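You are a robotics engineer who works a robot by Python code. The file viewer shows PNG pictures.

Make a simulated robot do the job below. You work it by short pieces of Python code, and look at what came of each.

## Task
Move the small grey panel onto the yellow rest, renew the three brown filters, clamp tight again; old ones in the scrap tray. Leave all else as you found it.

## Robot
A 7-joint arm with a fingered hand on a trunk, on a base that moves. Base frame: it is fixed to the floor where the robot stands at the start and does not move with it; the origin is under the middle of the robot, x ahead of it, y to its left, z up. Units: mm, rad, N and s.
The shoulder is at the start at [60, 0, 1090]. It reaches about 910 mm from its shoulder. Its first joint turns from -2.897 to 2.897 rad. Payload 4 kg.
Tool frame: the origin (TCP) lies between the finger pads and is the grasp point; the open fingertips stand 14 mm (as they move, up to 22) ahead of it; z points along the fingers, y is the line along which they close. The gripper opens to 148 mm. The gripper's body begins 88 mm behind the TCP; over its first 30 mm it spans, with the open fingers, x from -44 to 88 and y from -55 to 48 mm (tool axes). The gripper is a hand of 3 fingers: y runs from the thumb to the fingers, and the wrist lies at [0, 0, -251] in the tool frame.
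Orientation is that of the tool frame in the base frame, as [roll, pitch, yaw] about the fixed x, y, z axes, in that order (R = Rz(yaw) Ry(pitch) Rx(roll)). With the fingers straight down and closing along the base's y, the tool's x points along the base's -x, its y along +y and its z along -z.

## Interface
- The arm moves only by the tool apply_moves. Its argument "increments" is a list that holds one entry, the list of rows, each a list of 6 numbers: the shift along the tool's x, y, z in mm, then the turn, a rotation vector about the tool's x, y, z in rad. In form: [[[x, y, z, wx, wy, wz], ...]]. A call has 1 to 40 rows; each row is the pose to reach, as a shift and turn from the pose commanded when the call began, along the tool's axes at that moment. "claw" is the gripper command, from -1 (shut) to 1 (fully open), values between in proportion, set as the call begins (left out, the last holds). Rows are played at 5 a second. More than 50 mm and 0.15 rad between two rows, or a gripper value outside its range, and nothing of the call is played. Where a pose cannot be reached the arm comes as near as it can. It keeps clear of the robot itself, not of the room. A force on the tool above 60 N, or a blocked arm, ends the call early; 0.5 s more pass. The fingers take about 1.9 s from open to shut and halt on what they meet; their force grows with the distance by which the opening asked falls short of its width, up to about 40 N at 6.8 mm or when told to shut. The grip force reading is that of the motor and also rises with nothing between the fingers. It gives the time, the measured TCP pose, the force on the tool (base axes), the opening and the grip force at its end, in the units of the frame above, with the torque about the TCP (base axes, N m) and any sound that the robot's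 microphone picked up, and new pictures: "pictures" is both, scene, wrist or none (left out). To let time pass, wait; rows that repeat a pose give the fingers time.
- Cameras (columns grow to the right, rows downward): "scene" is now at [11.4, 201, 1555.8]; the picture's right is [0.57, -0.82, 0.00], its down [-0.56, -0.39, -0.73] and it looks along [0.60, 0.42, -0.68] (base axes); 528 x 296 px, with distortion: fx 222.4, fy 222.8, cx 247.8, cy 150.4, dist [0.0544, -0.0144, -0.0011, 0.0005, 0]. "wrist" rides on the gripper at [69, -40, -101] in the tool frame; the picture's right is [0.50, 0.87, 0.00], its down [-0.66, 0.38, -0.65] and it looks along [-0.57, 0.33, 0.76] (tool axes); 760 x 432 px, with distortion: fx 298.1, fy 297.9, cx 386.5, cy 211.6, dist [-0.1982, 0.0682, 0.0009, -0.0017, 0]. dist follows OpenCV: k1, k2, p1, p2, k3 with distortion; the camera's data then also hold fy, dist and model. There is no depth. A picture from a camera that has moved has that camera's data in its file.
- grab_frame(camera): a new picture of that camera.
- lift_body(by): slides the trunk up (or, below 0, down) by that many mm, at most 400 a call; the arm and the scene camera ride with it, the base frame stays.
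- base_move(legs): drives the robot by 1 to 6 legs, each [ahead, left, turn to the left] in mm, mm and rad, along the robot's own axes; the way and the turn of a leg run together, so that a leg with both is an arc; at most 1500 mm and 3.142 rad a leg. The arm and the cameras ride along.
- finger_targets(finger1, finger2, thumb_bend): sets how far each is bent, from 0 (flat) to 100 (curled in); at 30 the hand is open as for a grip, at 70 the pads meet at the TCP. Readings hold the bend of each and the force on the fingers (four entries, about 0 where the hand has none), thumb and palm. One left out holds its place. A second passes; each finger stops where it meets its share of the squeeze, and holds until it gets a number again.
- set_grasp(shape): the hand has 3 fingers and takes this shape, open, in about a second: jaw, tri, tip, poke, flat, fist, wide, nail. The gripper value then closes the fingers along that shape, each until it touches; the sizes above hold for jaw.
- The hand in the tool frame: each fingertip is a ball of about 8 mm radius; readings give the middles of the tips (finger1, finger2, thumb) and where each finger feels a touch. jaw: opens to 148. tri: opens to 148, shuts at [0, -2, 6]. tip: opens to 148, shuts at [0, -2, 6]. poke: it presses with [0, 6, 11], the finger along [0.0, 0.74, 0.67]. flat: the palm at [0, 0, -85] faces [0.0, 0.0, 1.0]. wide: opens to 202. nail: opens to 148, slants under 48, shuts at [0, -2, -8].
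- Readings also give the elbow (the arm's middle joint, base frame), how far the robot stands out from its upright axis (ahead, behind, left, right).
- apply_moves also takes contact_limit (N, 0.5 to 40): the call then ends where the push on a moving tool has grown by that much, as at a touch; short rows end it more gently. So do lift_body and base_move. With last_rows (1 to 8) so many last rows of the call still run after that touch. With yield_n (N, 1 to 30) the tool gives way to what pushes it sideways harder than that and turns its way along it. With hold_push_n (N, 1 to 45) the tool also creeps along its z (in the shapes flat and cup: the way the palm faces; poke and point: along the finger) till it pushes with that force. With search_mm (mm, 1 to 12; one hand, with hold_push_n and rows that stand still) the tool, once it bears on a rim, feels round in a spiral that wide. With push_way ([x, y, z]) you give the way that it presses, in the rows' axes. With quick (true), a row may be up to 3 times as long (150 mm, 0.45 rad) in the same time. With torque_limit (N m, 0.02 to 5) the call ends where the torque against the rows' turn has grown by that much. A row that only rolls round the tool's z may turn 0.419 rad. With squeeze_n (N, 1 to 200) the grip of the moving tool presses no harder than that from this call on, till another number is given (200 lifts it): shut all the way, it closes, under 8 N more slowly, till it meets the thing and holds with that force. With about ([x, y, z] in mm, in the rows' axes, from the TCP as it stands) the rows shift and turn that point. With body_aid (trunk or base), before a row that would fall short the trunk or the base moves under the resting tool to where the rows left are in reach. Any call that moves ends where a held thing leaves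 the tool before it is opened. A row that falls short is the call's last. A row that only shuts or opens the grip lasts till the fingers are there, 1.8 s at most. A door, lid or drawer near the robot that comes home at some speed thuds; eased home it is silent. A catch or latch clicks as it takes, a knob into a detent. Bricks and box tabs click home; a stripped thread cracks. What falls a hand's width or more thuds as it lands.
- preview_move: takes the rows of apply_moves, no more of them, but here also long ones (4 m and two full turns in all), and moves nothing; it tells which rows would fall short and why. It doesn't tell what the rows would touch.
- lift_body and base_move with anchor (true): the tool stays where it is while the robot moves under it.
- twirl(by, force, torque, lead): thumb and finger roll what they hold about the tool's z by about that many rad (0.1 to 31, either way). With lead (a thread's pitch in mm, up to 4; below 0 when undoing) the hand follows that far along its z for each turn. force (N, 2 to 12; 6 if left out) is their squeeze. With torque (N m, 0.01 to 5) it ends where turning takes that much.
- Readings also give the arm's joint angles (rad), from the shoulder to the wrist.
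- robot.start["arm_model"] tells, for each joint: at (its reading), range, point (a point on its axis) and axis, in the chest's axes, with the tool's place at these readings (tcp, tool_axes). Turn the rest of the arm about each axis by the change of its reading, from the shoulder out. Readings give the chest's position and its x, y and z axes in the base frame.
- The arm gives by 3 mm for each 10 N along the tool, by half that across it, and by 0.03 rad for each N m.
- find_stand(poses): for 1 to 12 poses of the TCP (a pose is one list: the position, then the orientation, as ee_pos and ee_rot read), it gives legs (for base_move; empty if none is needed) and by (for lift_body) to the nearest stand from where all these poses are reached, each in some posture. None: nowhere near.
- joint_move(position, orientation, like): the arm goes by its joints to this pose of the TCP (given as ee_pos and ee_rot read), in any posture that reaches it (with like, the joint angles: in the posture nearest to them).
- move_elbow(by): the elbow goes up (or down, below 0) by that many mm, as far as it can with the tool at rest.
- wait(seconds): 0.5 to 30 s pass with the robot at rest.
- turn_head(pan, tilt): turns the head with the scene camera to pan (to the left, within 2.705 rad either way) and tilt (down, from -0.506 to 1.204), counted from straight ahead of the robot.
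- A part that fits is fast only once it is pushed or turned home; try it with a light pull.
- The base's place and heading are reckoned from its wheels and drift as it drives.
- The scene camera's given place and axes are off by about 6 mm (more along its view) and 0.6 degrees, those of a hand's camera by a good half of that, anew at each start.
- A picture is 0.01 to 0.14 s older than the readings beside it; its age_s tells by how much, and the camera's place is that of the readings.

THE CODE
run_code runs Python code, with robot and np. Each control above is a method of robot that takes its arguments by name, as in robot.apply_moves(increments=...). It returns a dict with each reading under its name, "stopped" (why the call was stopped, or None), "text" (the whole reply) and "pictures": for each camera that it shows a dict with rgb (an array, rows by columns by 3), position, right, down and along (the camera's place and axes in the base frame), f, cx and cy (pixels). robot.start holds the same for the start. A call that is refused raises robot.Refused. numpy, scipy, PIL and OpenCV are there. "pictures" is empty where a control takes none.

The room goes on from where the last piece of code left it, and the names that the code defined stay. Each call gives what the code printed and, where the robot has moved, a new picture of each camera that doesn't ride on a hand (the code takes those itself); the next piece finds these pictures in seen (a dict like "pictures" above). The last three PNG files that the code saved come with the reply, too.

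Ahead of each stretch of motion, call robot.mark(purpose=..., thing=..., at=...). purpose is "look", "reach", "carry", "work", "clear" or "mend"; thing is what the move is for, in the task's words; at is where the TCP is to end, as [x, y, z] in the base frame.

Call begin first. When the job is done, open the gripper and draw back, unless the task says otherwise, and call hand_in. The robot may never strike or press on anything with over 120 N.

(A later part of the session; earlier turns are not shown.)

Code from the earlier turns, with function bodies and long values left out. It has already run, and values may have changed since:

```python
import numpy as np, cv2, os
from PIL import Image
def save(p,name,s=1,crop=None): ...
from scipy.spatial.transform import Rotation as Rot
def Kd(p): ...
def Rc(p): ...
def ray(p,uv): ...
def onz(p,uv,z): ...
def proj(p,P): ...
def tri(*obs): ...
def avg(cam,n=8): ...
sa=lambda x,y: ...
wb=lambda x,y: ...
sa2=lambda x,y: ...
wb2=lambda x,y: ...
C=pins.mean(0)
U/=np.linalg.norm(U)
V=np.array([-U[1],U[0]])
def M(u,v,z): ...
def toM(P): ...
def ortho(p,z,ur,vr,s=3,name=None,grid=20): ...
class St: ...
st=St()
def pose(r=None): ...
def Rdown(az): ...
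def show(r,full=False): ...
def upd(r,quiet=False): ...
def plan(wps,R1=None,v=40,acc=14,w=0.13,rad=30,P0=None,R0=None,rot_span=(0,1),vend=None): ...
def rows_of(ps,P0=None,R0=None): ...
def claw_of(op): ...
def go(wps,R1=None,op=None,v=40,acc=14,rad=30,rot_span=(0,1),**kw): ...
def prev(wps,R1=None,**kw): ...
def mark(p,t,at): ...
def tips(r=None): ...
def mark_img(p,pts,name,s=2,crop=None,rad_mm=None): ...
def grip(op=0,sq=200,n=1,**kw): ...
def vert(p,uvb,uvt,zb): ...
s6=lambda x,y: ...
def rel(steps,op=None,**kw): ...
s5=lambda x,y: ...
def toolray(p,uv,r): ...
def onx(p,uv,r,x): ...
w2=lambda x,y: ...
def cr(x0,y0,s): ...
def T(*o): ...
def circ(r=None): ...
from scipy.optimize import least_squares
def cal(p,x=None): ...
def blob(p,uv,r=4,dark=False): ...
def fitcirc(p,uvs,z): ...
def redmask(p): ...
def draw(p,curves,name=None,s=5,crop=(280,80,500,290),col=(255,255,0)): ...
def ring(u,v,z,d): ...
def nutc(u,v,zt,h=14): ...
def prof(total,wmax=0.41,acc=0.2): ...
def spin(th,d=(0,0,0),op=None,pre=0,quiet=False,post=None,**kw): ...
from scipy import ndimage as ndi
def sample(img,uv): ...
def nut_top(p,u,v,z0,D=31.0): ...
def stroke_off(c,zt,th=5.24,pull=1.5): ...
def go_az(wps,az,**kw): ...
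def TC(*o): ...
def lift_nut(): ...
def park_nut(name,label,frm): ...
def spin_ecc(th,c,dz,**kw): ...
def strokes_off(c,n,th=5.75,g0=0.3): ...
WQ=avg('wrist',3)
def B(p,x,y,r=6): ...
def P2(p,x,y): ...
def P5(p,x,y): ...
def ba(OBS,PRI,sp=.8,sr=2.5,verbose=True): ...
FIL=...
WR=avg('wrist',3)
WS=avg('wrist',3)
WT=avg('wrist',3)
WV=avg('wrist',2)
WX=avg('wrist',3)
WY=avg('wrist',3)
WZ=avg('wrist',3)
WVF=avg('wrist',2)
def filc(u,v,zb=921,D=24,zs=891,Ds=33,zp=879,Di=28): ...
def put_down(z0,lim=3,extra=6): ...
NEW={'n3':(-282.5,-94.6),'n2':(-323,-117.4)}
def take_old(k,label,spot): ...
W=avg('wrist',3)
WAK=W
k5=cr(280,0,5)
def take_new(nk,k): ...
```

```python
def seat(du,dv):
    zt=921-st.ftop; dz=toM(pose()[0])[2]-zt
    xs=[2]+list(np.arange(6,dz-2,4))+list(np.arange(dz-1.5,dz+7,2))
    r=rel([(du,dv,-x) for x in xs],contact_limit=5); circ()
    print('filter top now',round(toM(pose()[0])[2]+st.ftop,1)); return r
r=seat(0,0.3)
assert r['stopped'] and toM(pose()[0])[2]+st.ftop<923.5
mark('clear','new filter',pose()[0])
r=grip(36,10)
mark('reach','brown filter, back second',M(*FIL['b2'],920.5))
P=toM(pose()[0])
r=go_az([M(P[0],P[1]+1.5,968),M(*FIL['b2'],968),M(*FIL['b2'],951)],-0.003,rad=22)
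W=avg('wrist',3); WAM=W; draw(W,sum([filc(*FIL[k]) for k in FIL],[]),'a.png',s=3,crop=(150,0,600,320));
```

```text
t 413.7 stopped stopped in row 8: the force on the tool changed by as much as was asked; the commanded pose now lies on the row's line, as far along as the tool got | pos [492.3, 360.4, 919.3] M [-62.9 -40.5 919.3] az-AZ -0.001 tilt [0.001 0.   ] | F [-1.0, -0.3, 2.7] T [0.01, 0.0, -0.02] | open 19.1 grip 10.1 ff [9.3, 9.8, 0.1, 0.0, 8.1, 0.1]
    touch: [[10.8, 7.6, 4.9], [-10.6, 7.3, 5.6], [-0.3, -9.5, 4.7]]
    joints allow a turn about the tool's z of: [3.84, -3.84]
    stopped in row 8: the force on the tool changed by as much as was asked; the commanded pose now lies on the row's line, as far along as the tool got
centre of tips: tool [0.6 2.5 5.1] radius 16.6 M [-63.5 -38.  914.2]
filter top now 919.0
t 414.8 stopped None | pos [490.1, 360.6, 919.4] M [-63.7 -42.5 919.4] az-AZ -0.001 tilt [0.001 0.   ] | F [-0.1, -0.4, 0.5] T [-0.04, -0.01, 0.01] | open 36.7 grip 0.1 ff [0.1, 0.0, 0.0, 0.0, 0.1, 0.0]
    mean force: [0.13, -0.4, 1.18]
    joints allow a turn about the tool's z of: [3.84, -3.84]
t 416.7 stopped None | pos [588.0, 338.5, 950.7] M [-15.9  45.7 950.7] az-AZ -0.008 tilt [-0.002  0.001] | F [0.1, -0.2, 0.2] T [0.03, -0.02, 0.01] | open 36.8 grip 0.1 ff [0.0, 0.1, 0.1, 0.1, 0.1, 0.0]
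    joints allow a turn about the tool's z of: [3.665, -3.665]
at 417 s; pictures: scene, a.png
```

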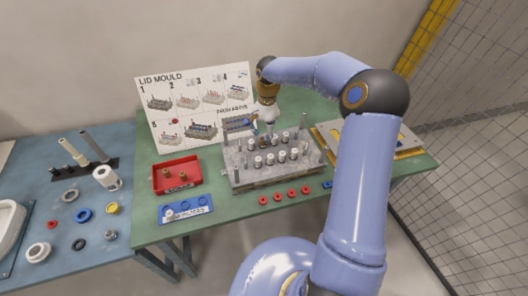

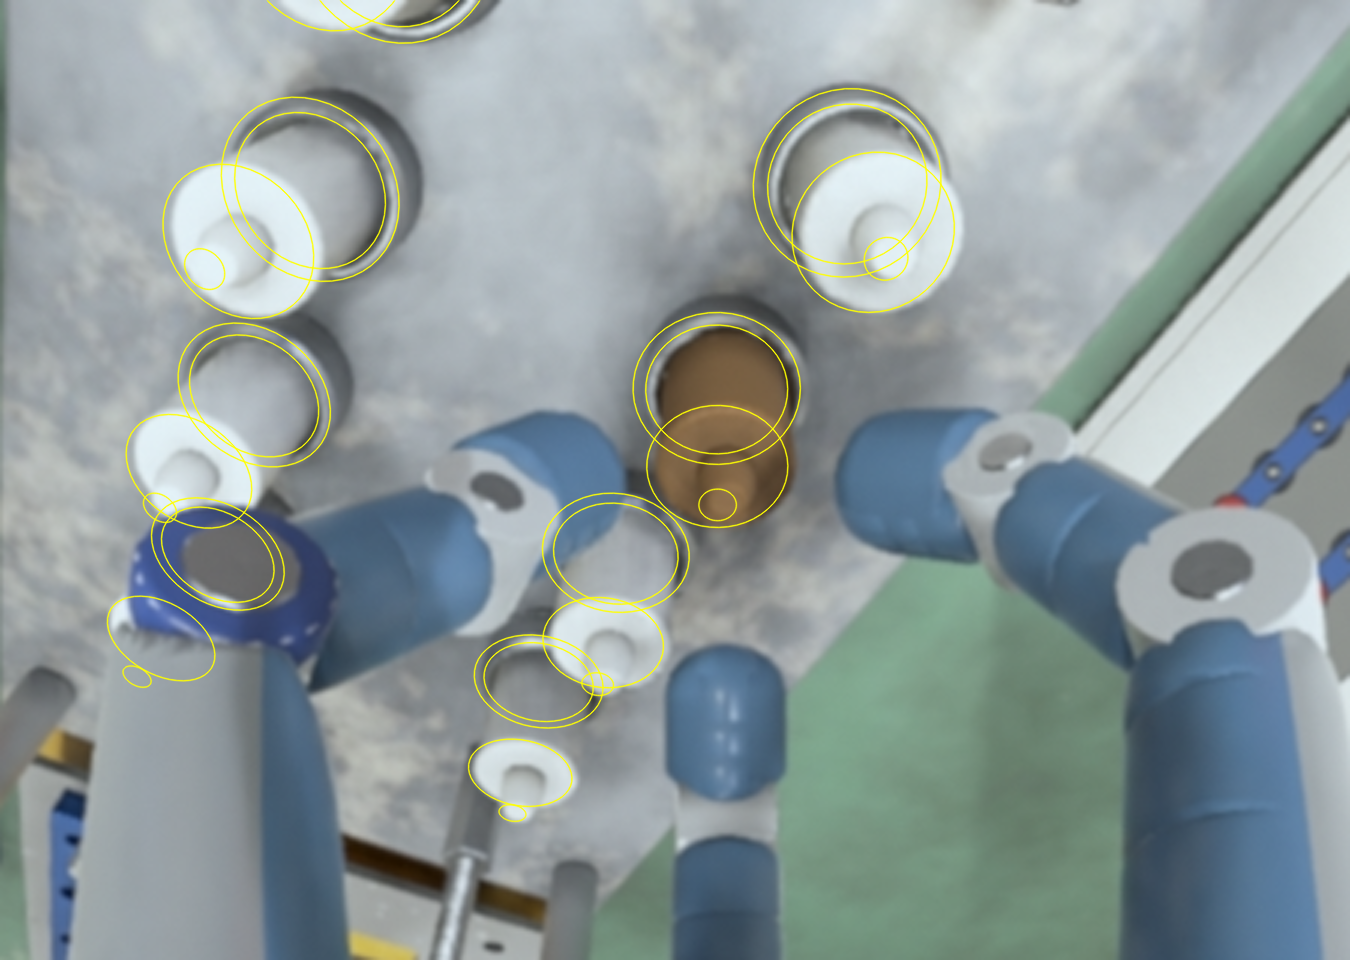

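```python
old=FIL['b2']; FIL['b2']=(old[0]-.5,old[1]+1)
W=take_old('b2','brown filter, back second',(-306,53)); save(W,'a.png',2)
FIL['b2']=old
mark('reach','new filter',M(*NEW['n1'],863))
r=go_az([M(-306,53,925),M(*NEW['n1'],925),M(*NEW['n1'],896)],0,rad=28)
W=avg('wrist',3); WAN=W; draw(W,filc(*NEW['n1'],zb=864.2)[:2],'b.png',s=5,crop=(280,0,520,240));
```

```text
t 418.3 stopped None | pos [591.1, 341.9, 921.9] M [-18.3  49.6 921.9] az-AZ -0.001 tilt [-0.001  0.002] | F [-0.1, -0.2, 0.1] T [0.01, 0.03, 0.01] | open 36.8 grip 0.1 ff [0.0, 0.0, 0.0, 0.0, 0.0, 0.0]
    joints allow a turn about the tool's z of: [3.665, -3.665]
t 419.6 stopped None | pos [591.1, 341.7, 921.9] M [-18.1  49.5 921.9] az-AZ -0.001 tilt [-0.001  0.002] | F [-0.4, -1.3, 0.1] T [0.02, 0.02, -0.03] | open 21.3 grip 7.0 ff [3.0, 4.2, 0.0, 0.0, 5.2, 0.0]
    mean force: [-0.25, -0.18, 0.56]
    touch: [[9.4, 6.0, 5.3], [-11.0, 5.6, 4.5], [-0.5, -11.3, 6.4]]
    joints allow a turn about the tool's z of: [3.665, -3.665]
centre of tips: tool [-1.3  0.8  5.5] radius 17.6 M [-16.8  50.3 916.4]
t 420.8 stopped None | pos [588.8, 338.2, 938.1] M [-15.4  46.4 938.1] az-AZ 0.001 tilt [0.    0.002] | F [-0.3, 0.5, -0.3] T [-0.01, -0.01, -0.04] | open 21.3 grip 7.3 ff [4.7, 6.5, 0.0, 0.0, 6.9, 0.0]
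    touch: [[10.0, 5.2, 4.5], [-10.7, 5.1, 4.6], [-0.9, -12.1, 5.8]]
    joints allow a turn about the tool's z of: [3.665, -3.665]
t 424.2 stopped None | pos [517.1, 621.5, 876.3] M [-307.5   54.3  876.3] az-AZ -0.001 tilt [ 0.001 -0.004] | F [0.0, -0.2, -0.5] T [-0.07, -0.05, 0.01] | open 20.5 grip 7.2 ff [3.7, 6.9, 0.0, 0.0, 7.3, 0.0]
    touch: [[9.7, 4.4, 5.5], [-12.4, 4.8, 5.1], [-0.9, -11.8, 6.1]]
    joints allow a turn about the tool's z of: [2.967, -4.014]
t 426.1 stopped stopped in row 5: the force on the tool changed by as much as was asked; the commanded pose now lies on the row's line, as far along as the tool got | pos [517.1, 621.7, 862.2] M [-307.7   54.4  862.2] az-AZ -0.001 tilt [ 0.002 -0.001] | F [-0.9, -0.3, 1.6] T [-0.05, -0.03, -0.01] | open 20.3 grip 9.0 ff [5.3, 8.4, 0.0, 0.1, 10.0, 0.0]
    touch: [[10.3, 4.7, 5.2], [-11.0, 4.0, 4.6], [-1.4, -11.9, 6.5]]
    joints allow a turn about the tool's z of: [2.967, -4.014]
    stopped in row 5: the force on the tool changed by as much as was asked; the commanded pose now lies on the row's line, as far along as the tool got
centre of tips: tool [-0.9 -0.3  5.4] radius 17.2 M [-306.7   54.1  856.8]
t 427.6 stopped None | pos [518.9, 621.0, 861.6] M [-306.5   55.9  861.6] az-AZ -0.001 tilt [ 0.002 -0.001] | F [-0.8, 0.6, 0.7] T [-0.03, -0.02, 0.01] | open 40.7 grip 0.1 ff [0.1, 1.1, 0.0, 0.1, 0.0, 0.0]
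    mean force: [-0.3, 0.34, 0.74]
    touch: [-, [-38.0, 19.9, 2.5], -]
    joints allow a turn about the tool's z of: [2.967, -4.014]
t 430.1 stopped None | pos [319.3, 650.4, 894.8] M [-389.  -128.2  894.8] az-AZ -0.001 tilt [-0.    -0.002] | F [-0.6, -0.2, 0.3] T [0.01, -0.01, -0.02] | open 40.4 grip 0.0 ff [0.2, 0.1, 0.0, 0.0, 0.0, 0.0]
    joints allow a turn about the tool's z of: [3.142, -4.538]
at 430 s; pictures: scene, a.png, b.png
```

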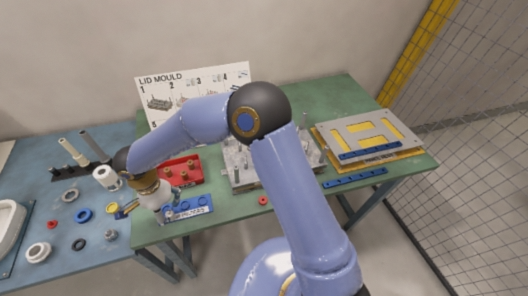

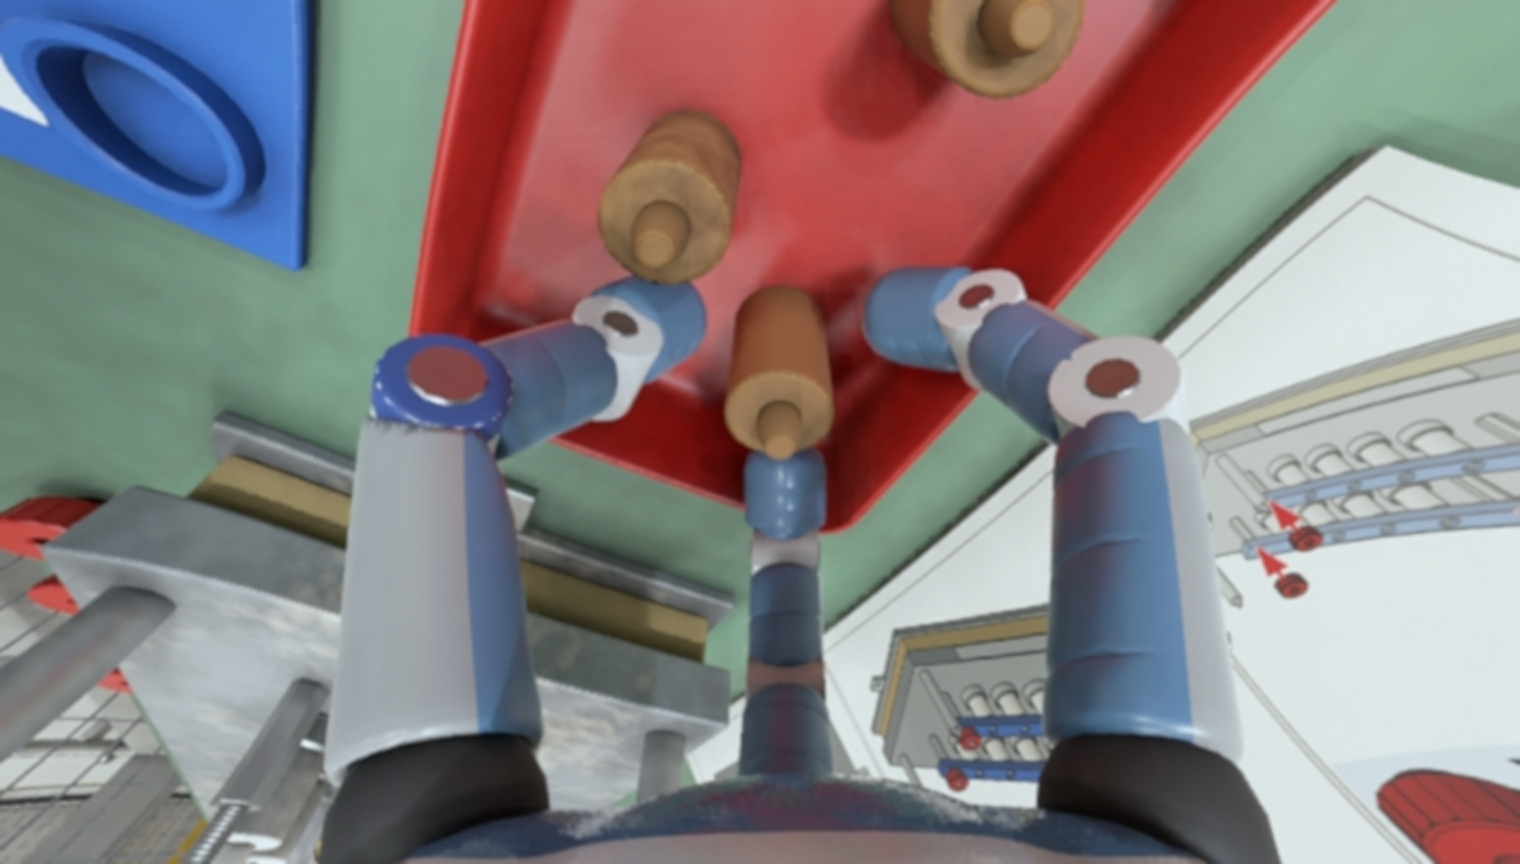

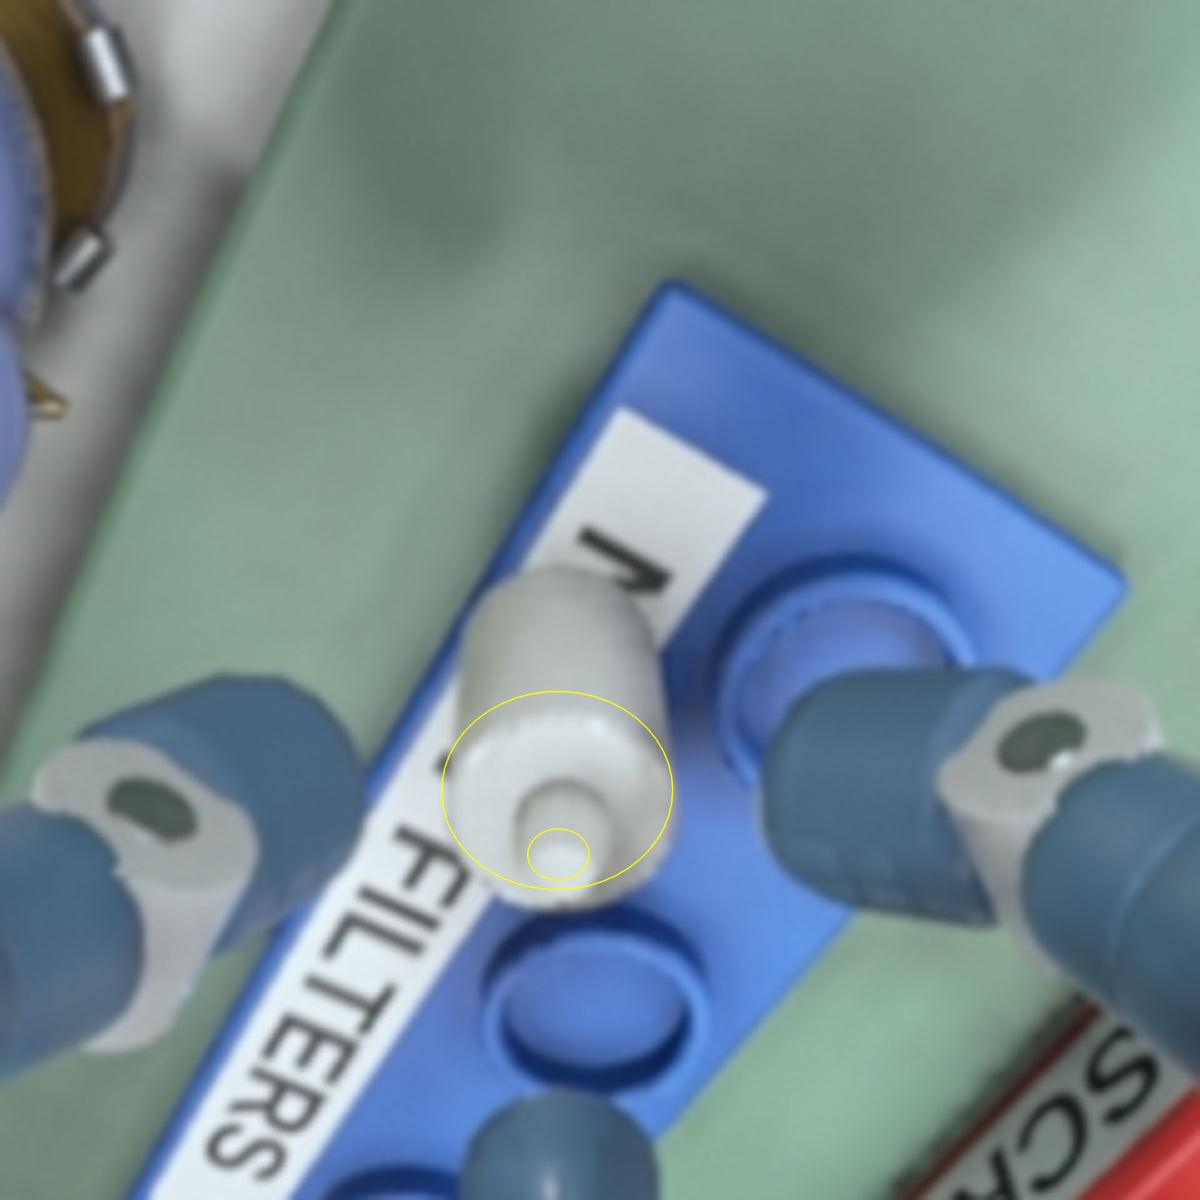

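```python
NEW['n1']=tuple(toM(onz(cal(WAN),k5(562,876),875.5))[:2]); print(NEW['n1'])
WAO=take_new('n1','b2')
```

```text
(np.float64(-386.6), np.float64(-125.1))
t 431.9 stopped None | pos [322.4, 649.5, 864.1] M [-387.3 -125.5  864.1] az-AZ -0.001 tilt [-0.    -0.002] | F [0.8, -0.1, 0.3] T [0.02, -0.01, 0.03] | open 40.4 grip 0.0 ff [0.0, 0.1, 0.1, 0.0, 0.1, 0.1]
    joints allow a turn about the tool's z of: [3.142, -4.538]
t 433.2 stopped None | pos [322.6, 649.6, 864.2] M [-387.4 -125.2  864.2] az-AZ -0.001 tilt [-0.    -0.002] | F [-0.7, -1.0, 0.6] T [0.0, 0.01, -0.01] | open 19.6 grip 10.2 ff [6.3, 6.5, 0.0, 0.0, 5.9, 0.0]
    mean force: [0.13, 0.11, 0.22]
    touch: [[10.1, 6.8, 5.8], [-10.0, 5.2, 5.5], [-0.4, -12.8, 5.8]]
    joints allow a turn about the tool's z of: [3.142, -4.538]
centre of tips: tool [ 0.7 -0.8  5.9] radius 17.7 M [-388.1 -126.   858.3]
t 437.3 stopped None | pos [591.9, 339.1, 936.7] M [-15.4  49.6 936.7] az-AZ -0.001 tilt [-0.    -0.002] | F [-0.6, 0.6, -1.0] T [-0.01, 0.0, 0.03] | open 19.9 grip 10.0 ff [8.9, 8.5, 0.1, 0.0, 8.9, 0.0]
    touch: [[10.0, 4.5, 5.9], [-10.7, 4.5, 6.4], [0.1, -12.6, 6.2]]
    joints allow a turn about the tool's z of: [3.665, -3.665]
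centre of tips: tool [ 0.7 -1.3  5.8] radius 17.0 M [-16.1  48.2 930.9]
at 437 s; pictures: scene, a.png
```

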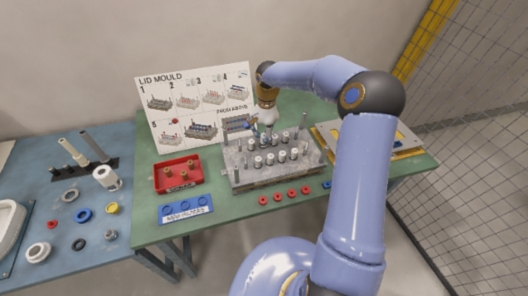

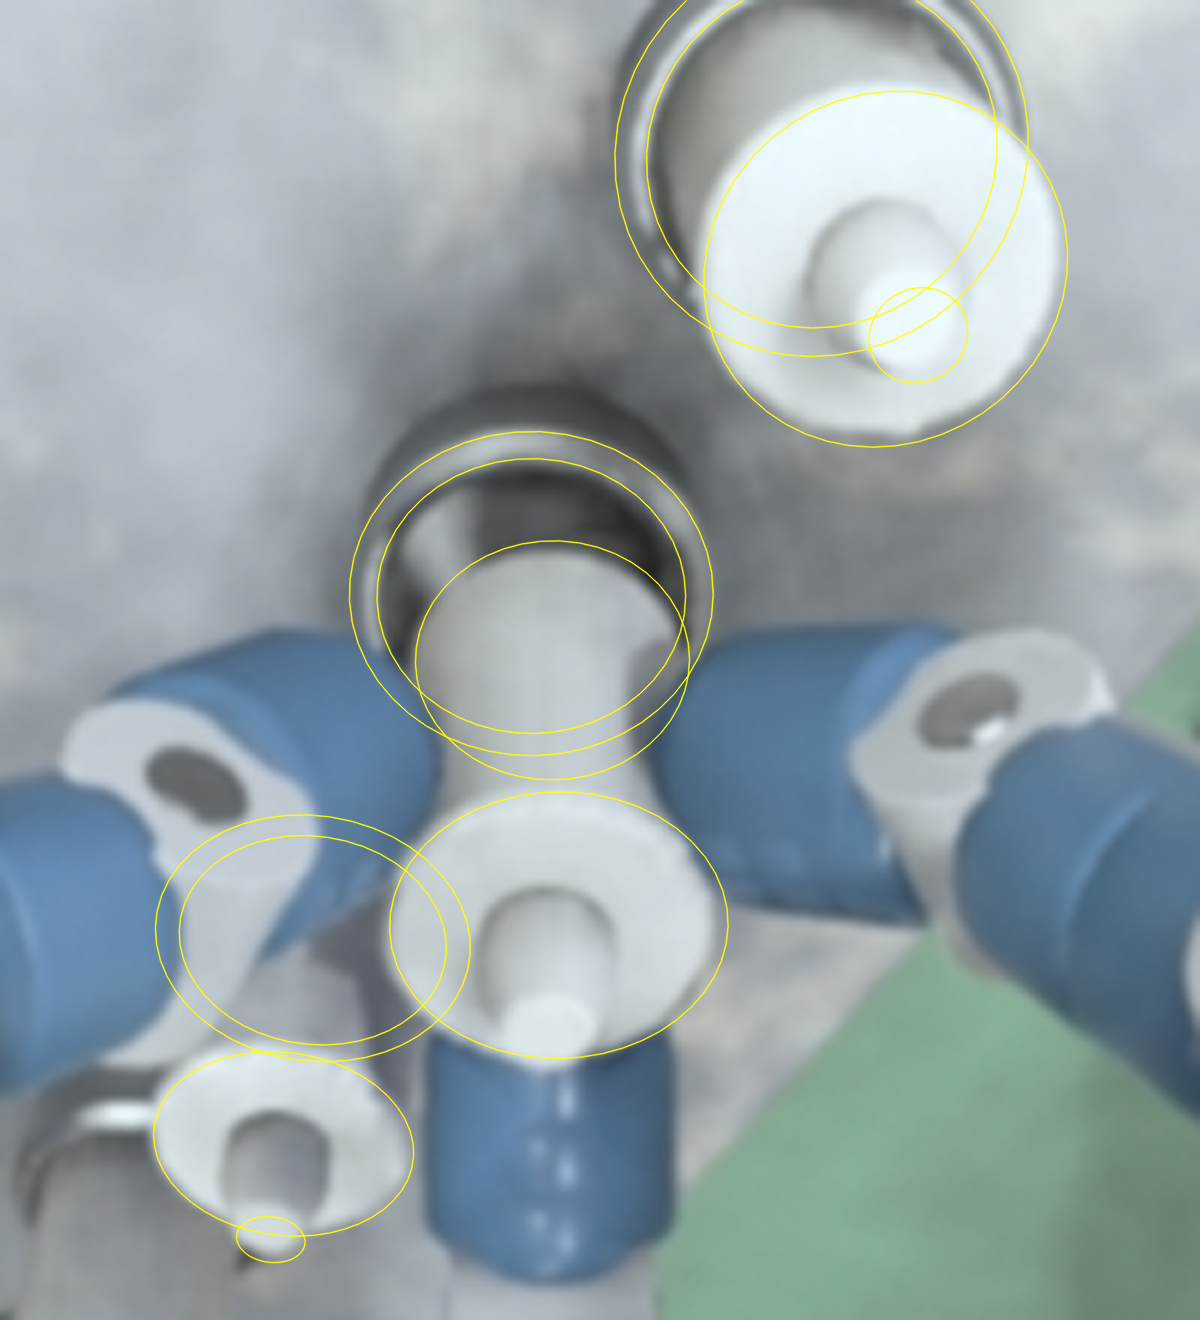

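```python
r=seat(-1.1,-2.5)
W=avg('wrist',2); draw(W,sum([filc(*FIL[k]) for k in ('b1','b2','b3')],[]),'a.png',s=6,crop=(300,40,500,260))
assert r['stopped'] and toM(pose()[0])[2]+st.ftop<923.5
mark('clear','new filter',pose()[0])
r=grip(36,10)
```

```text
t 439.8 stopped stopped in row 9: the force on the tool changed by as much as was asked; the commanded pose now lies on the row's line, as far along as the tool got | pos [587.7, 338.2, 920.0] M [-15.7  45.3 920. ] az-AZ -0.001 tilt [-0.    -0.002] | F [0.4, 0.4, 1.3] T [0.01, 0.01, 0.01] | open 20.7 grip 10.2 ff [9.5, 9.2, 0.0, 0.1, 10.3, 0.1]
    touch: [[10.5, 4.9, 5.3], [-10.1, 4.7, 5.3], [-0.6, -12.6, 5.1]]
    joints allow a turn about the tool's z of: [3.665, -3.665]
    stopped in row 9: the force on the tool changed by as much as was asked; the commanded pose now lies on the row's line, as far along as the tool got
centre of tips: tool [ 0.7 -1.2  5.5] radius 16.9 M [-16.4  44.1 914.5]
filter top now 920.6
t 441.0 stopped None | pos [587.3, 336.8, 920.0] M [-14.4  44.5 920. ] az-AZ -0.001 tilt [-0.    -0.002] | F [-1.0, 0.0, 0.2] T [0.0, -0.01, -0.03] | open 36.4 grip 0.1 ff [0.1, 0.1, 0.0, 0.0, 0.1, 0.0]
    mean force: [0.39, 0.34, 0.83]
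    joints allow a turn about the tool's z of: [3.665, -3.665]
at 441 s; pictures: scene, a.png
```

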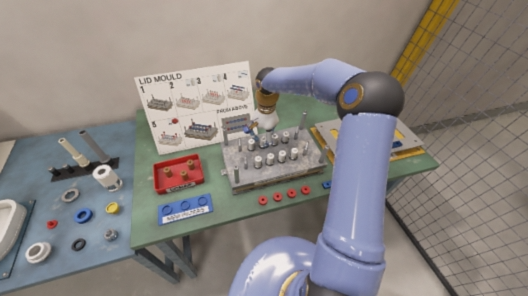

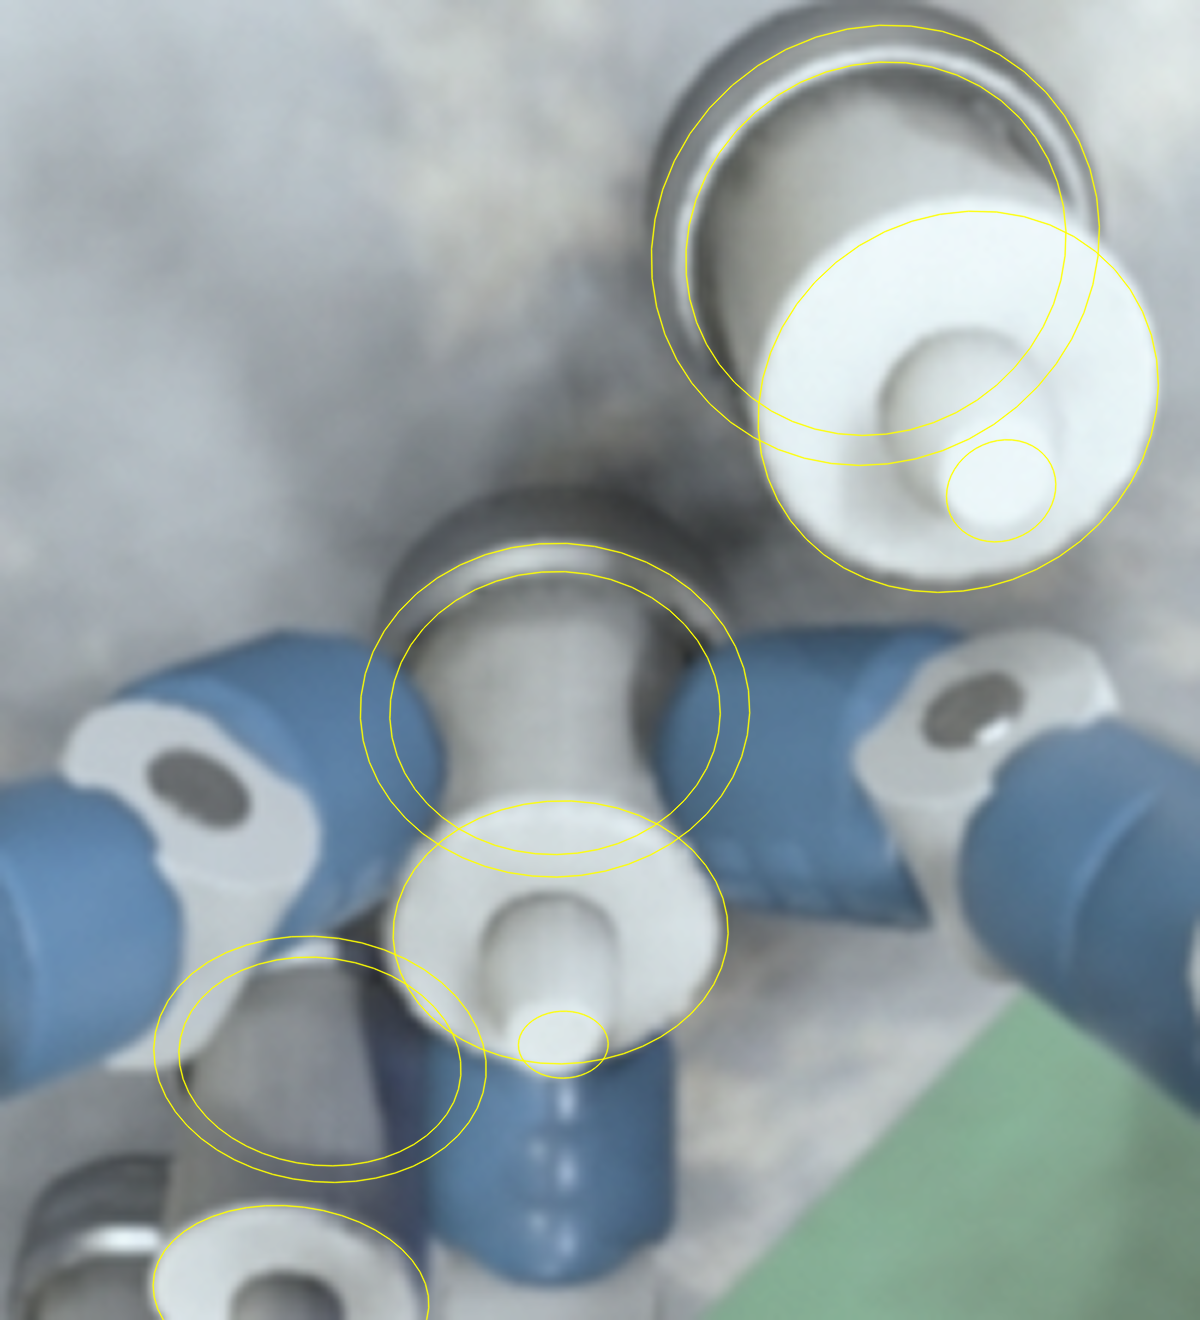

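```python
def colsample(img,uv): return np.stack([ndi.map_coordinates(img[...,c],[uv[...,1],uv[...,0]],order=1,mode='nearest') for c in range(3)],-1)
def barpts(x,which=(-69,-23,23,69,114),n=36):
    u,v,z,yaw,pit=x; out=[];tan=[]
    for s in which:
        d=13 if abs(s)<100 else 10
        for t in np.linspace(0,2*np.pi,n,endpoint=False):
            for lst,tt in ((out,t),(tan,t+.05)):
                a,b=s+d/2*np.cos(tt),d/2*np.sin(tt)
                lst.append(M(u+a*np.cos(yaw)-b*np.sin(yaw),v+a*np.sin(yaw)+b*np.cos(yaw),z+pit*a))
    return np.array(out),np.array(tan)
def fit_bar(q,x0,which=(-69,-23,23,69,114),show_=None):
    img=ndi.gaussian_filter(np.log(q['rgb'].astype(float)+25),(.6,.6,0)); x=np.array(x0,float)
    def score(x):
        Pp,Tt=barpts(x,which,20); a=proj(q,Pp); t=proj(q,Tt)-a; t/=np.linalg.norm(t,axis=1)[:,None]; nrm=np.c_[t[:,1],-t[:,0]]
        return np.minimum(np.linalg.norm(colsample(img,a+nrm*1.2)-colsample(img,a-nrm*1.2),axis=1),.5).mean()
    best=max(((score(x+[a,b,c,0,0]),a,b,c) for a in np.arange(-4,4.1,1) for b in np.arange(-4,4.1,1) for c in (-3,-1.5,0,1.5,3)))
    x[:3]+=best[1:]
    for rng in (3,2,1.5):
        Pp,Tt=barpts(x,which); a=proj(q,Pp); t=proj(q,Tt)-a; t/=np.linalg.norm(t,axis=1)[:,None]; nrm=np.c_[t[:,1],-t[:,0]]
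        ss=np.arange(-rng,rng+.01,.1); pts=a[:,None]+nrm[:,None]*ss[None,:,None]
        g=np.linalg.norm(colsample(img,pts+nrm[:,None]*.6)-colsample(img,pts-nrm[:,None]*.6),axis=2)
        j=g.argmax(1); w=np.clip(g.max(1)/.15,0,1)*(j>0)*(j<len(ss)-1); tgt=a+nrm*ss[j][:,None]
        f=lambda y:np.r_[((proj(q,barpts(y,which)[0])-tgt)*nrm).sum(1)*w/.4,y[4]/.02]
        s=least_squares(f,x,loss='cauchy',x_scale=[1,1,1,.01,.01]); x=s.x
    if show_:
        im=cv2.resize(q['rgb'],None,fx=4,fy=4,interpolation=cv2.INTER_CUBIC)
        for p_ in (proj(q,barpts(x,which)[0])+.5)*4-.5: cv2.circle(im,(int(round(p_[0])),int(round(p_[1]))),1,(255,255,0),-1)
        Image.fromarray(im[:1380,1050:2250]).save(show_)
    return x
def plate_fix(q,ref,ur,vr,name=None,zp=879):
    """shift q (calibrated picture) so that the plate's texture matches that in ref"""
    q=dict(q)
    def prep(p):
        im=ortho(p,zp,ur,vr,2,grid=0).astype(np.float32); g=np.log(im.mean(2)+20)
        sat=(im.max(2)-im.min(2))/(im.mean(2)+1); ok=(sat<.2)&(im.mean(2)>40)
        ok=cv2.erode(ok.astype(np.uint8),np.ones((7,7)))
        return (cv2.GaussianBlur(g,(0,0),1.2)-cv2.GaussianBlur(g,(0,0),6)),ok,im
    A,okA,imA=prep(ref)
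    for it in range(3):
        B_,okB,imB=prep(q); obs=[]; h=18; S=14 if it==0 else 6
        for y in range(h+S,A.shape[0]-h-S,12):
            for x in range(h+S,A.shape[1]-h-S,12):
                if okA[y-h:y+h,x-h:x+h].min()==0 or okB[y-h:y+h,x-h:x+h].min()==0: continue
                t=A[y-h:y+h,x-h:x+h]
                if np.abs(t).max()>.13: continue
                m=cv2.matchTemplate(B_[y-h-S:y+h+S,x-h-S:x+h+S],t,cv2.TM_CCOEFF_NORMED); iy,ix=np.unravel_index(m.argmax(),m.shape)
                if m.max()<.75 or min(iy,ix)==0 or max(iy,ix)==2*S: continue
                dx=ix-S+.5*(m[iy,ix-1]-m[iy,ix+1])/(m[iy,ix-1]-2*m[iy,ix]+m[iy,ix+1]); dy=iy-S+.5*(m[iy-1,ix]-m[iy+1,ix])/(m[iy-1,ix]-2*m[iy,ix]+m[iy+1,ix])
                obs.append((ur[0]+x/2,vr[1]-y/2,dx/2,-dy/2))
        obs=np.array(obs); o=toM(q['position']); H=o[2]-zp
        def f(e):
            ru,rv=obs[:,0]-o[0],obs[:,1]-o[1]
            return np.r_[(obs[:,2]+e[0]+ru*e[2]/H-rv*e[3])/.2,(obs[:,3]+e[1]+rv*e[2]/H+ru*e[3])/.2,e[2]/1.5,e[3]/.005]
        s=least_squares(f,np.zeros(4),loss='cauchy',x_scale=[1,1,1,.01]); e=s.x
        q['position']=np.array(q['position'])+np.array([*(e[0]*U+e[1]*V),e[2]]); Rz=Rot.from_rotvec([0,0,e[3]])
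        for k in ('right','down','along'): q[k]=Rz.apply(q[k])
        if it==0: e0=e.copy()
        else: e0+=e
    print('  plate fix',e0.round(3),'n',len(obs),'rms',round(float(np.median(np.abs(s.fun[:-2]))*.2),2))
    if name:
        im=imB.astype(np.uint8).copy()
        for u_,v_,a,b in obs: cv2.circle(im,(int((u_-ur[0])*2),int((vr[1]-v_)*2)),2,(255,0,0),-1)
        Image.fromarray(cv2.resize(np.vstack([imA.astype(np.uint8),im]),None,fx=1.6,fy=1.6)).save(name)
    return q
UR,VR=(-130,180),(-105,110)
REF={'F':cal(WX),'N':cal(WQ)}
SEAT={'F':fit_bar(REF['F'],[6,44.7,934.5,-.006,0],(-69,-23,23,69),'a.png'),'N':fit_bar(REF['N'],[5.4,-38.5,934.5,-.006,0],(-69,-23,23,69))}; print(SEAT)
for nm,W,k,z,wh in (('WY',WY,'F',934.5,(-69,-23,23,69)),('WZ',WZ,'F',972.5,(-69,-23,23,69,114)),('WR',WR,'N',934.5,(-69,-23,23,69)),('WS',WS,'N',934.5,(-69,-23,23,69)),('WT',WT,'N',971,(-69,-23,23,69,114))):
    q=plate_fix(cal(W),REF[k],UR,VR,'c.png' if nm=='WZ' else None); x=fit_bar(q,[SEAT[k][0],SEAT[k][1],z,-.006,0],wh,'b.png' if nm=='WZ' else None); print(nm,x-SEAT[k])
```

```text
{'F': array([  5.311,  44.902, 934.555,  -0.002,  -0.009]), 'N': array([  4.966, -38.762, 933.026,  -0.01 ,   0.003])}
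  plate fix [-0.85  -1.06   1.039  0.002] n 88 rms 0.06
WY [-0.263 -1.282  0.095  0.001  0.   ]
  plate fix [-0.28  -0.299  1.293  0.   ] n 100 rms 0.05
WZ [ 1.094  0.805 35.91  -0.012  0.007]
  plate fix [-0.134 -0.391 -0.157 -0.001] n 79 rms 0.11
WR [-0.165  0.    -0.095  0.001 -0.002]
  plate fix [-0.114 -0.48   0.179 -0.001] n 70 rms 0.09
WS [-0.313  0.883  0.322  0.001 -0.003]
  plate fix [ 0.178  0.269 -0.253  0.001] n 47 rms 0.08
WT [ 0.69   0.523 36.218  0.    -0.016]
at 441 s; pictures: a.png, c.png, b.png
```

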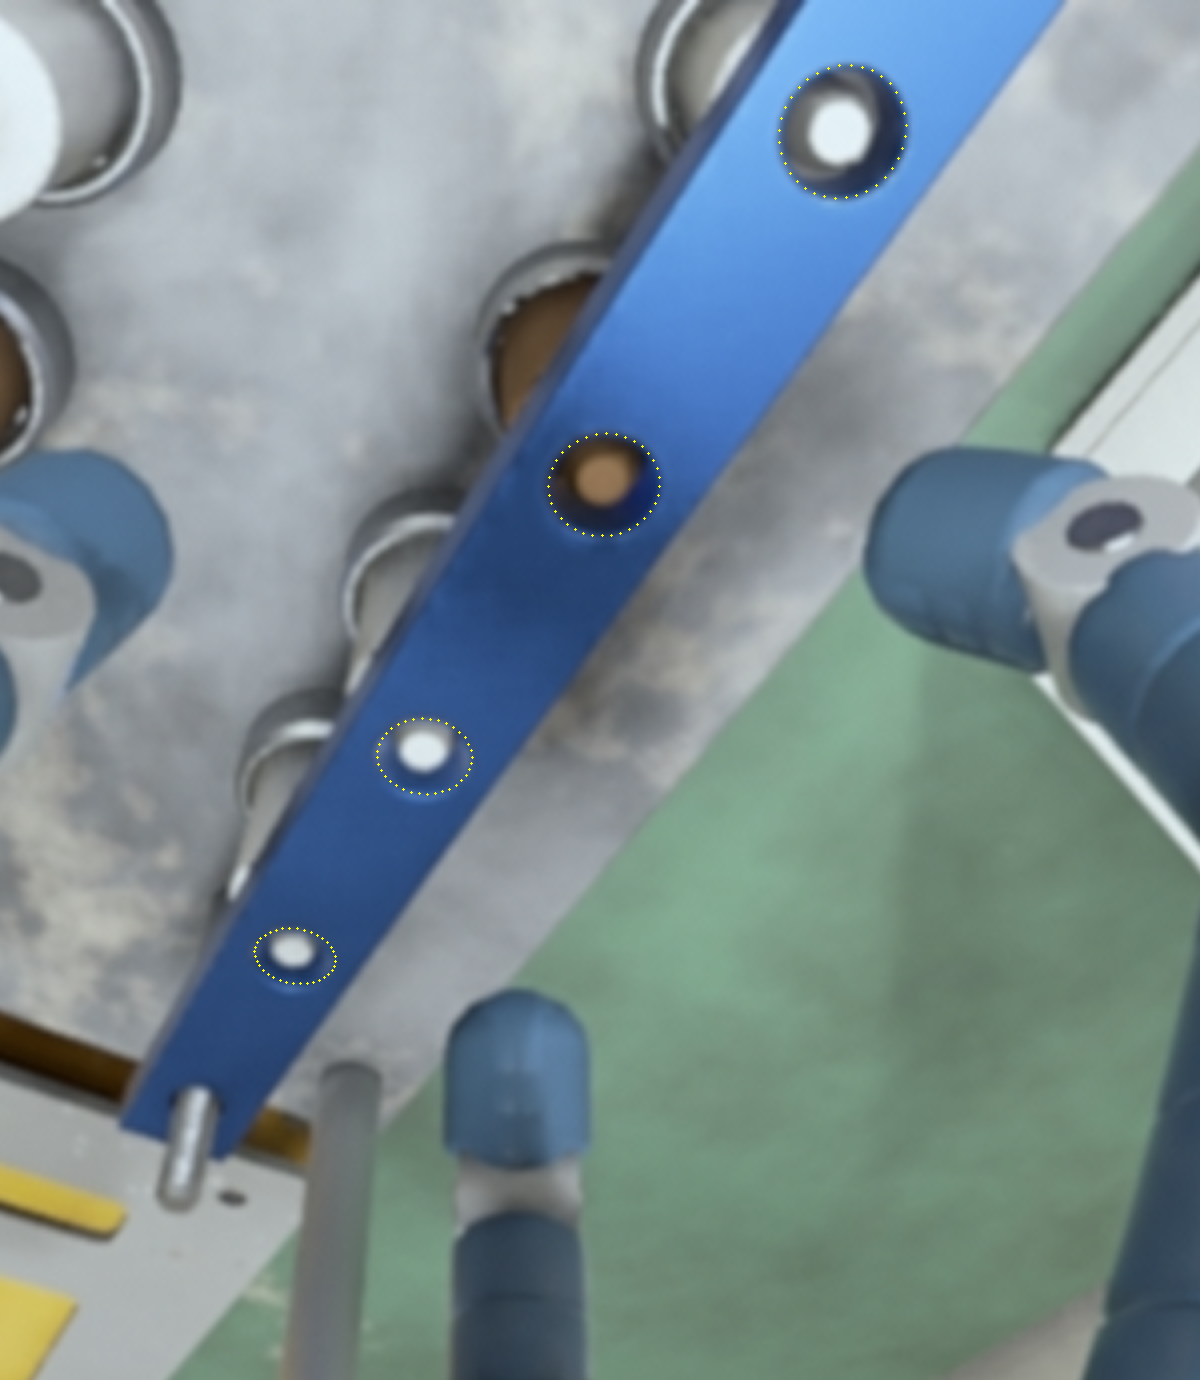

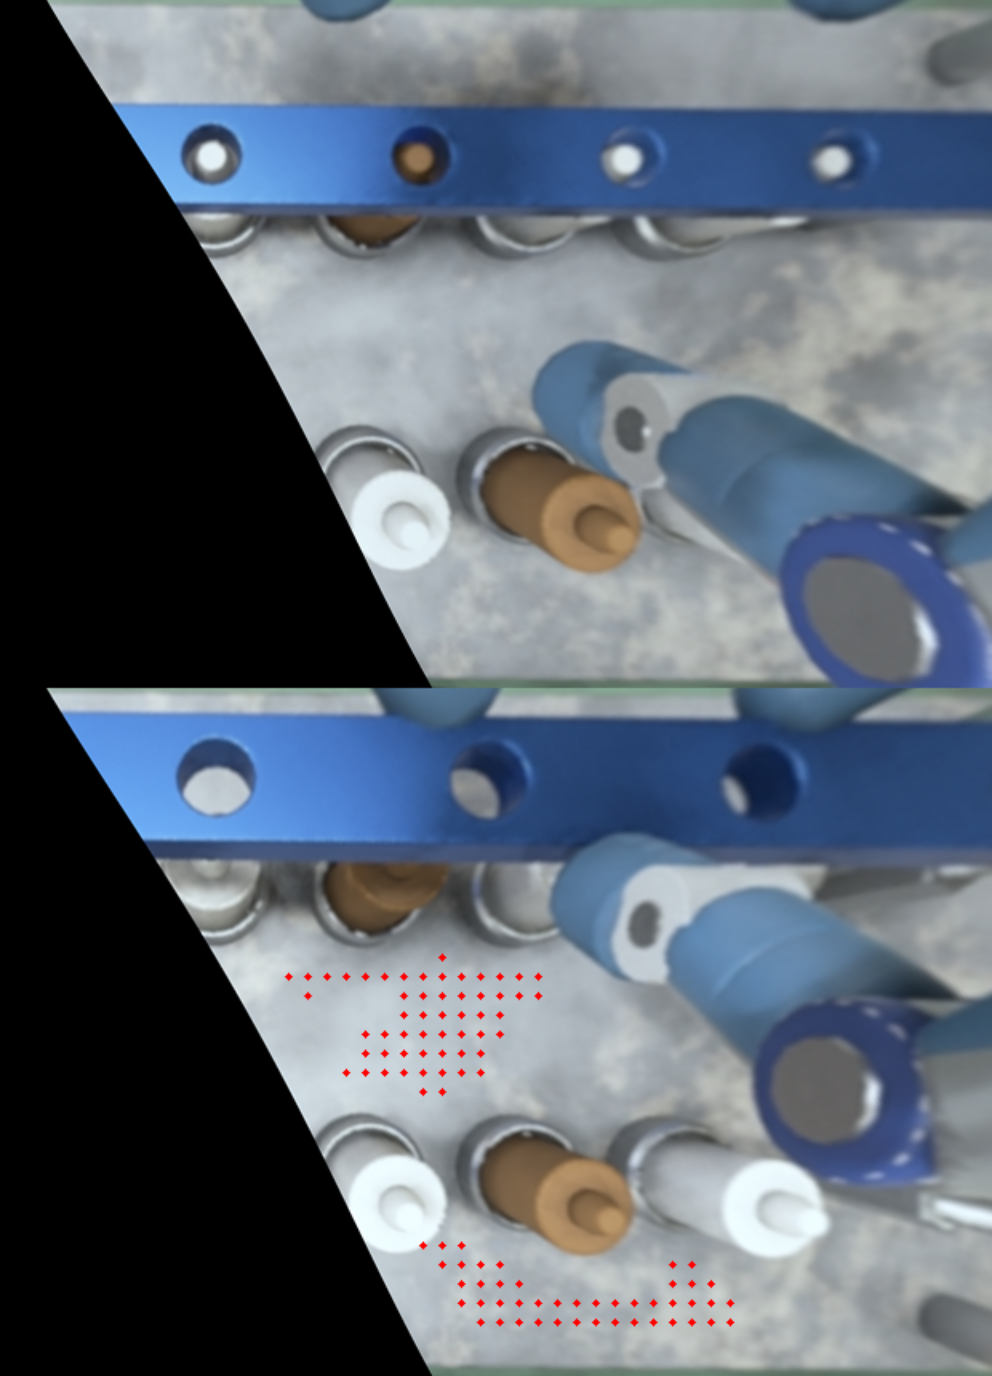

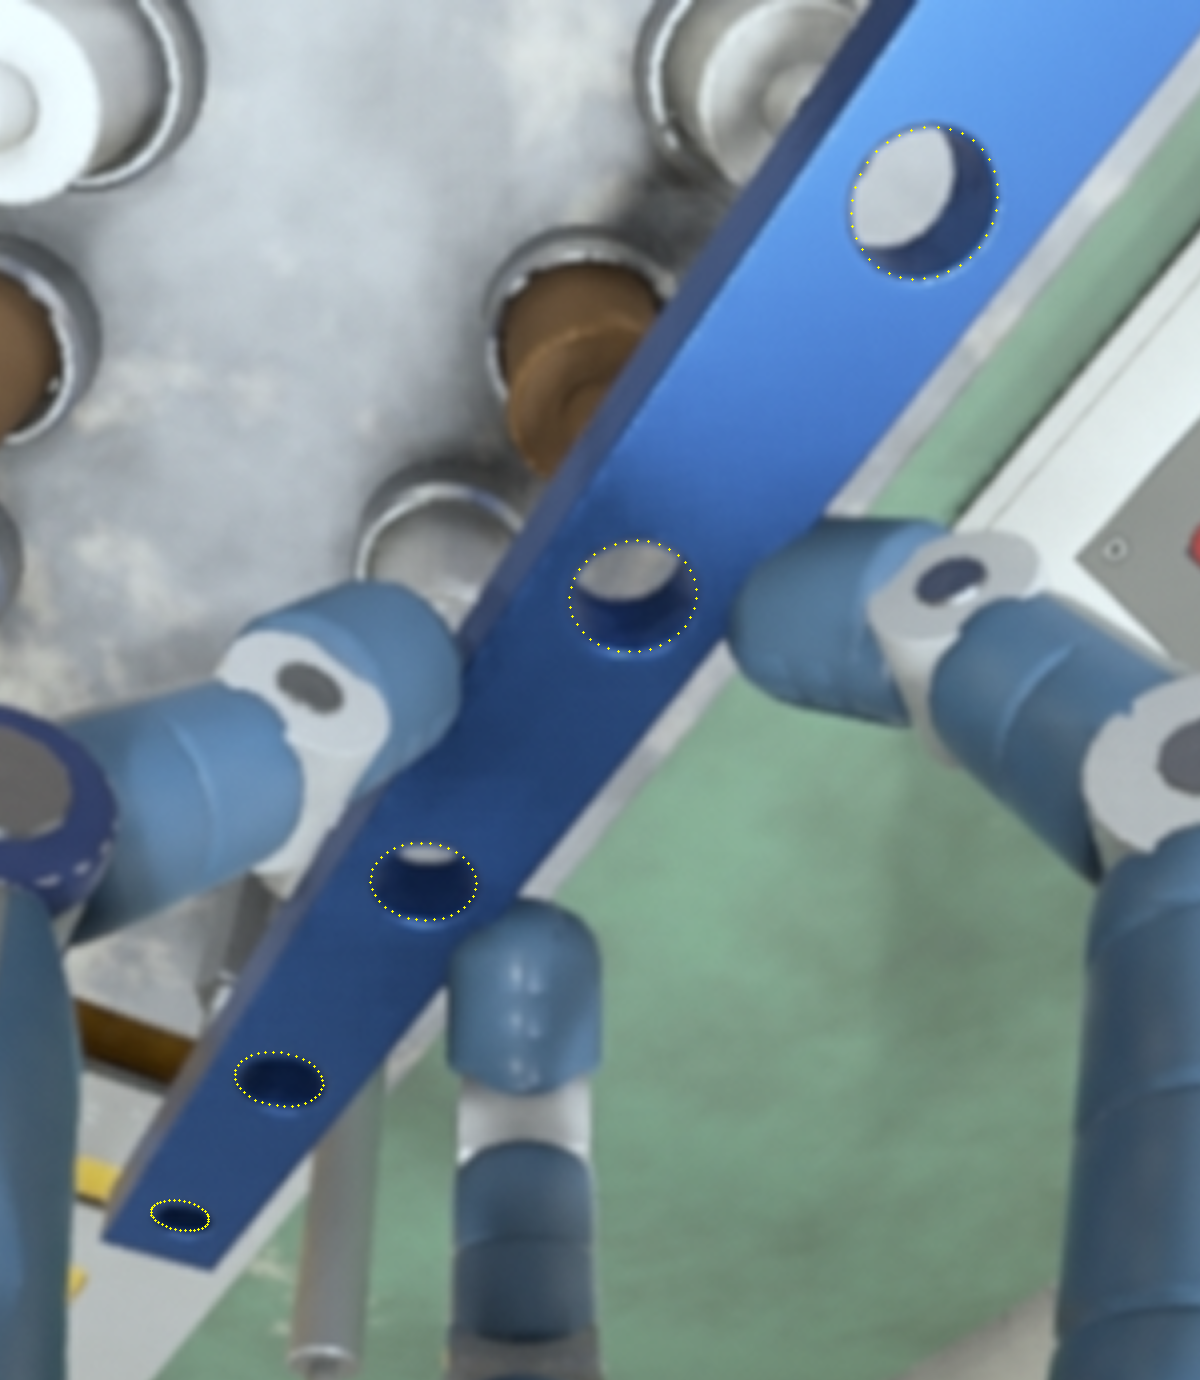

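```python
def barpts(x,which=(-69,-23,23,69,114),n=36):
    u,v,z,yaw,pit=x; ab=[];ab2=[]
    for s in which:
        d=13 if abs(s)<100 else 10
        for t in np.linspace(0,2*np.pi,n,endpoint=False):
            ab.append((s+d/2*np.cos(t),d/2*np.sin(t))); ab2.append((s+d/2*np.cos(t+.05),d/2*np.sin(t+.05)))
    if n>30:
        for s in np.r_[np.arange(-78,-42,2),np.arange(-8,22,2),np.arange(64,104,2)]: ab.append((s,10.9)); ab2.append((s+.3,10.9))
        for s in np.r_[np.arange(-72,-20,4),np.arange(30,104,4)]: ab.append((s,-10.9)); ab2.append((s+.3,-10.9))
    def tr(ab):
        a,b=np.array(ab).T; uu=u+a*np.cos(yaw)-b*np.sin(yaw); vv=v+a*np.sin(yaw)+b*np.cos(yaw)
        return np.c_[C[0]+uu*U[0]+vv*V[0],C[1]+uu*U[1]+vv*V[1],z+pit*a]
    return tr(ab),tr(ab2)
H4=(-69,-23,23,69);H5=H4+(114,)
SEAT={'F':fit_bar(REF['F'],[6,44.7,934.5,-.006,0],H4),'N':fit_bar(REF['N'],[5.4,-38.5,934.5,-.006,0],H4)}; print(SEAT)
for nm,W,k,z,wh in (('WY',WY,'F',934.5,H4),('WZ',WZ,'F',972.5,H5),('WZ4',WZ,'F',972.5,H4),('WR',WR,'N',934.5,H4),('WS',WS,'N',934.5,H4),('WT',WT,'N',971,H5),('WT4',WT,'N',971,H4)):
    q=plate_fix(cal(W),REF[k],UR,VR); x=fit_bar(q,[SEAT[k][0],SEAT[k][1],z,-.006,0],wh); print(nm,x-SEAT[k])
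PK={'F':fit_bar(cal(WVF),[378,-81,875,-.006,0],H5),'N':fit_bar(cal(WV),[283,-154,833,-.006,0],H5)}; print(PK)
mark('reach','blue clamp bar, far',M(PK['F'][0],PK['F'][1],879))
P=toM(pose()[0])
r=go_az([M(P[0],P[1],1008),M(PK['F'][0],PK['F'][1],1008),M(PK['F'][0],PK['F'][1],915)],float(PK['F'][3]),rad=45)
W=avg('wrist',3); x=fit_bar(cal(W),PK['F'],(-69,-23,23),'a.png'); print(x)
```

```text
{'F': array([  5.364,  44.821, 934.402,  -0.006,  -0.009]), 'N': array([  4.945, -38.738, 933.158,  -0.01 ,  -0.001])}
  plate fix [-0.85  -1.06   1.039  0.002] n 88 rms 0.06
WY [-0.294 -1.251 -0.001  0.001  0.002]
  plate fix [-0.28  -0.299  1.293  0.   ] n 100 rms 0.05
WZ [ 1.163  1.088 35.74  -0.007  0.01 ]
  plate fix [-0.28  -0.299  1.293  0.   ] n 100 rms 0.05
WZ4 [ 1.146  1.121 35.709 -0.008  0.012]
  plate fix [-0.134 -0.391 -0.157 -0.001] n 79 rms 0.11
WR [-0.135  0.04  -0.215  0.001  0.001]
  plate fix [-0.114 -0.48   0.179 -0.001] n 70 rms 0.09
WS [-0.271  0.899  0.176  0.001 -0.   ]
  plate fix [ 0.178  0.269 -0.253  0.001] n 47 rms 0.08
WT [ 0.721  0.494 36.076 -0.001 -0.012]
  plate fix [ 0.178  0.269 -0.253  0.001] n 47 rms 0.08
WT4 [ 0.716  0.484 36.099 -0.001 -0.013]
{'F': array([378.191, -80.713, 872.033,  -0.014,  -0.001]), 'N': array([ 282.389, -155.28 ,  831.215,   -0.003,    0.001])}
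t 444.9 stopped None | pos [570.8, -73.9, 910.4] M [376.4 -82.9 910.4] az-AZ -0.018 tilt [-0.003  0.001] | F [0.3, 0.9, 0.1] T [0.0, 0.04, -0.03] | open 36.6 grip 0.0 ff [0.0, 0.0, 0.0, 0.1, 0.0, 0.1]
    joints allow a turn about the tool's z of: [4.014, -2.618]
[378.301 -80.114 872.723  -0.008  -0.013]
at 445 s; pictures: scene, a.png
```

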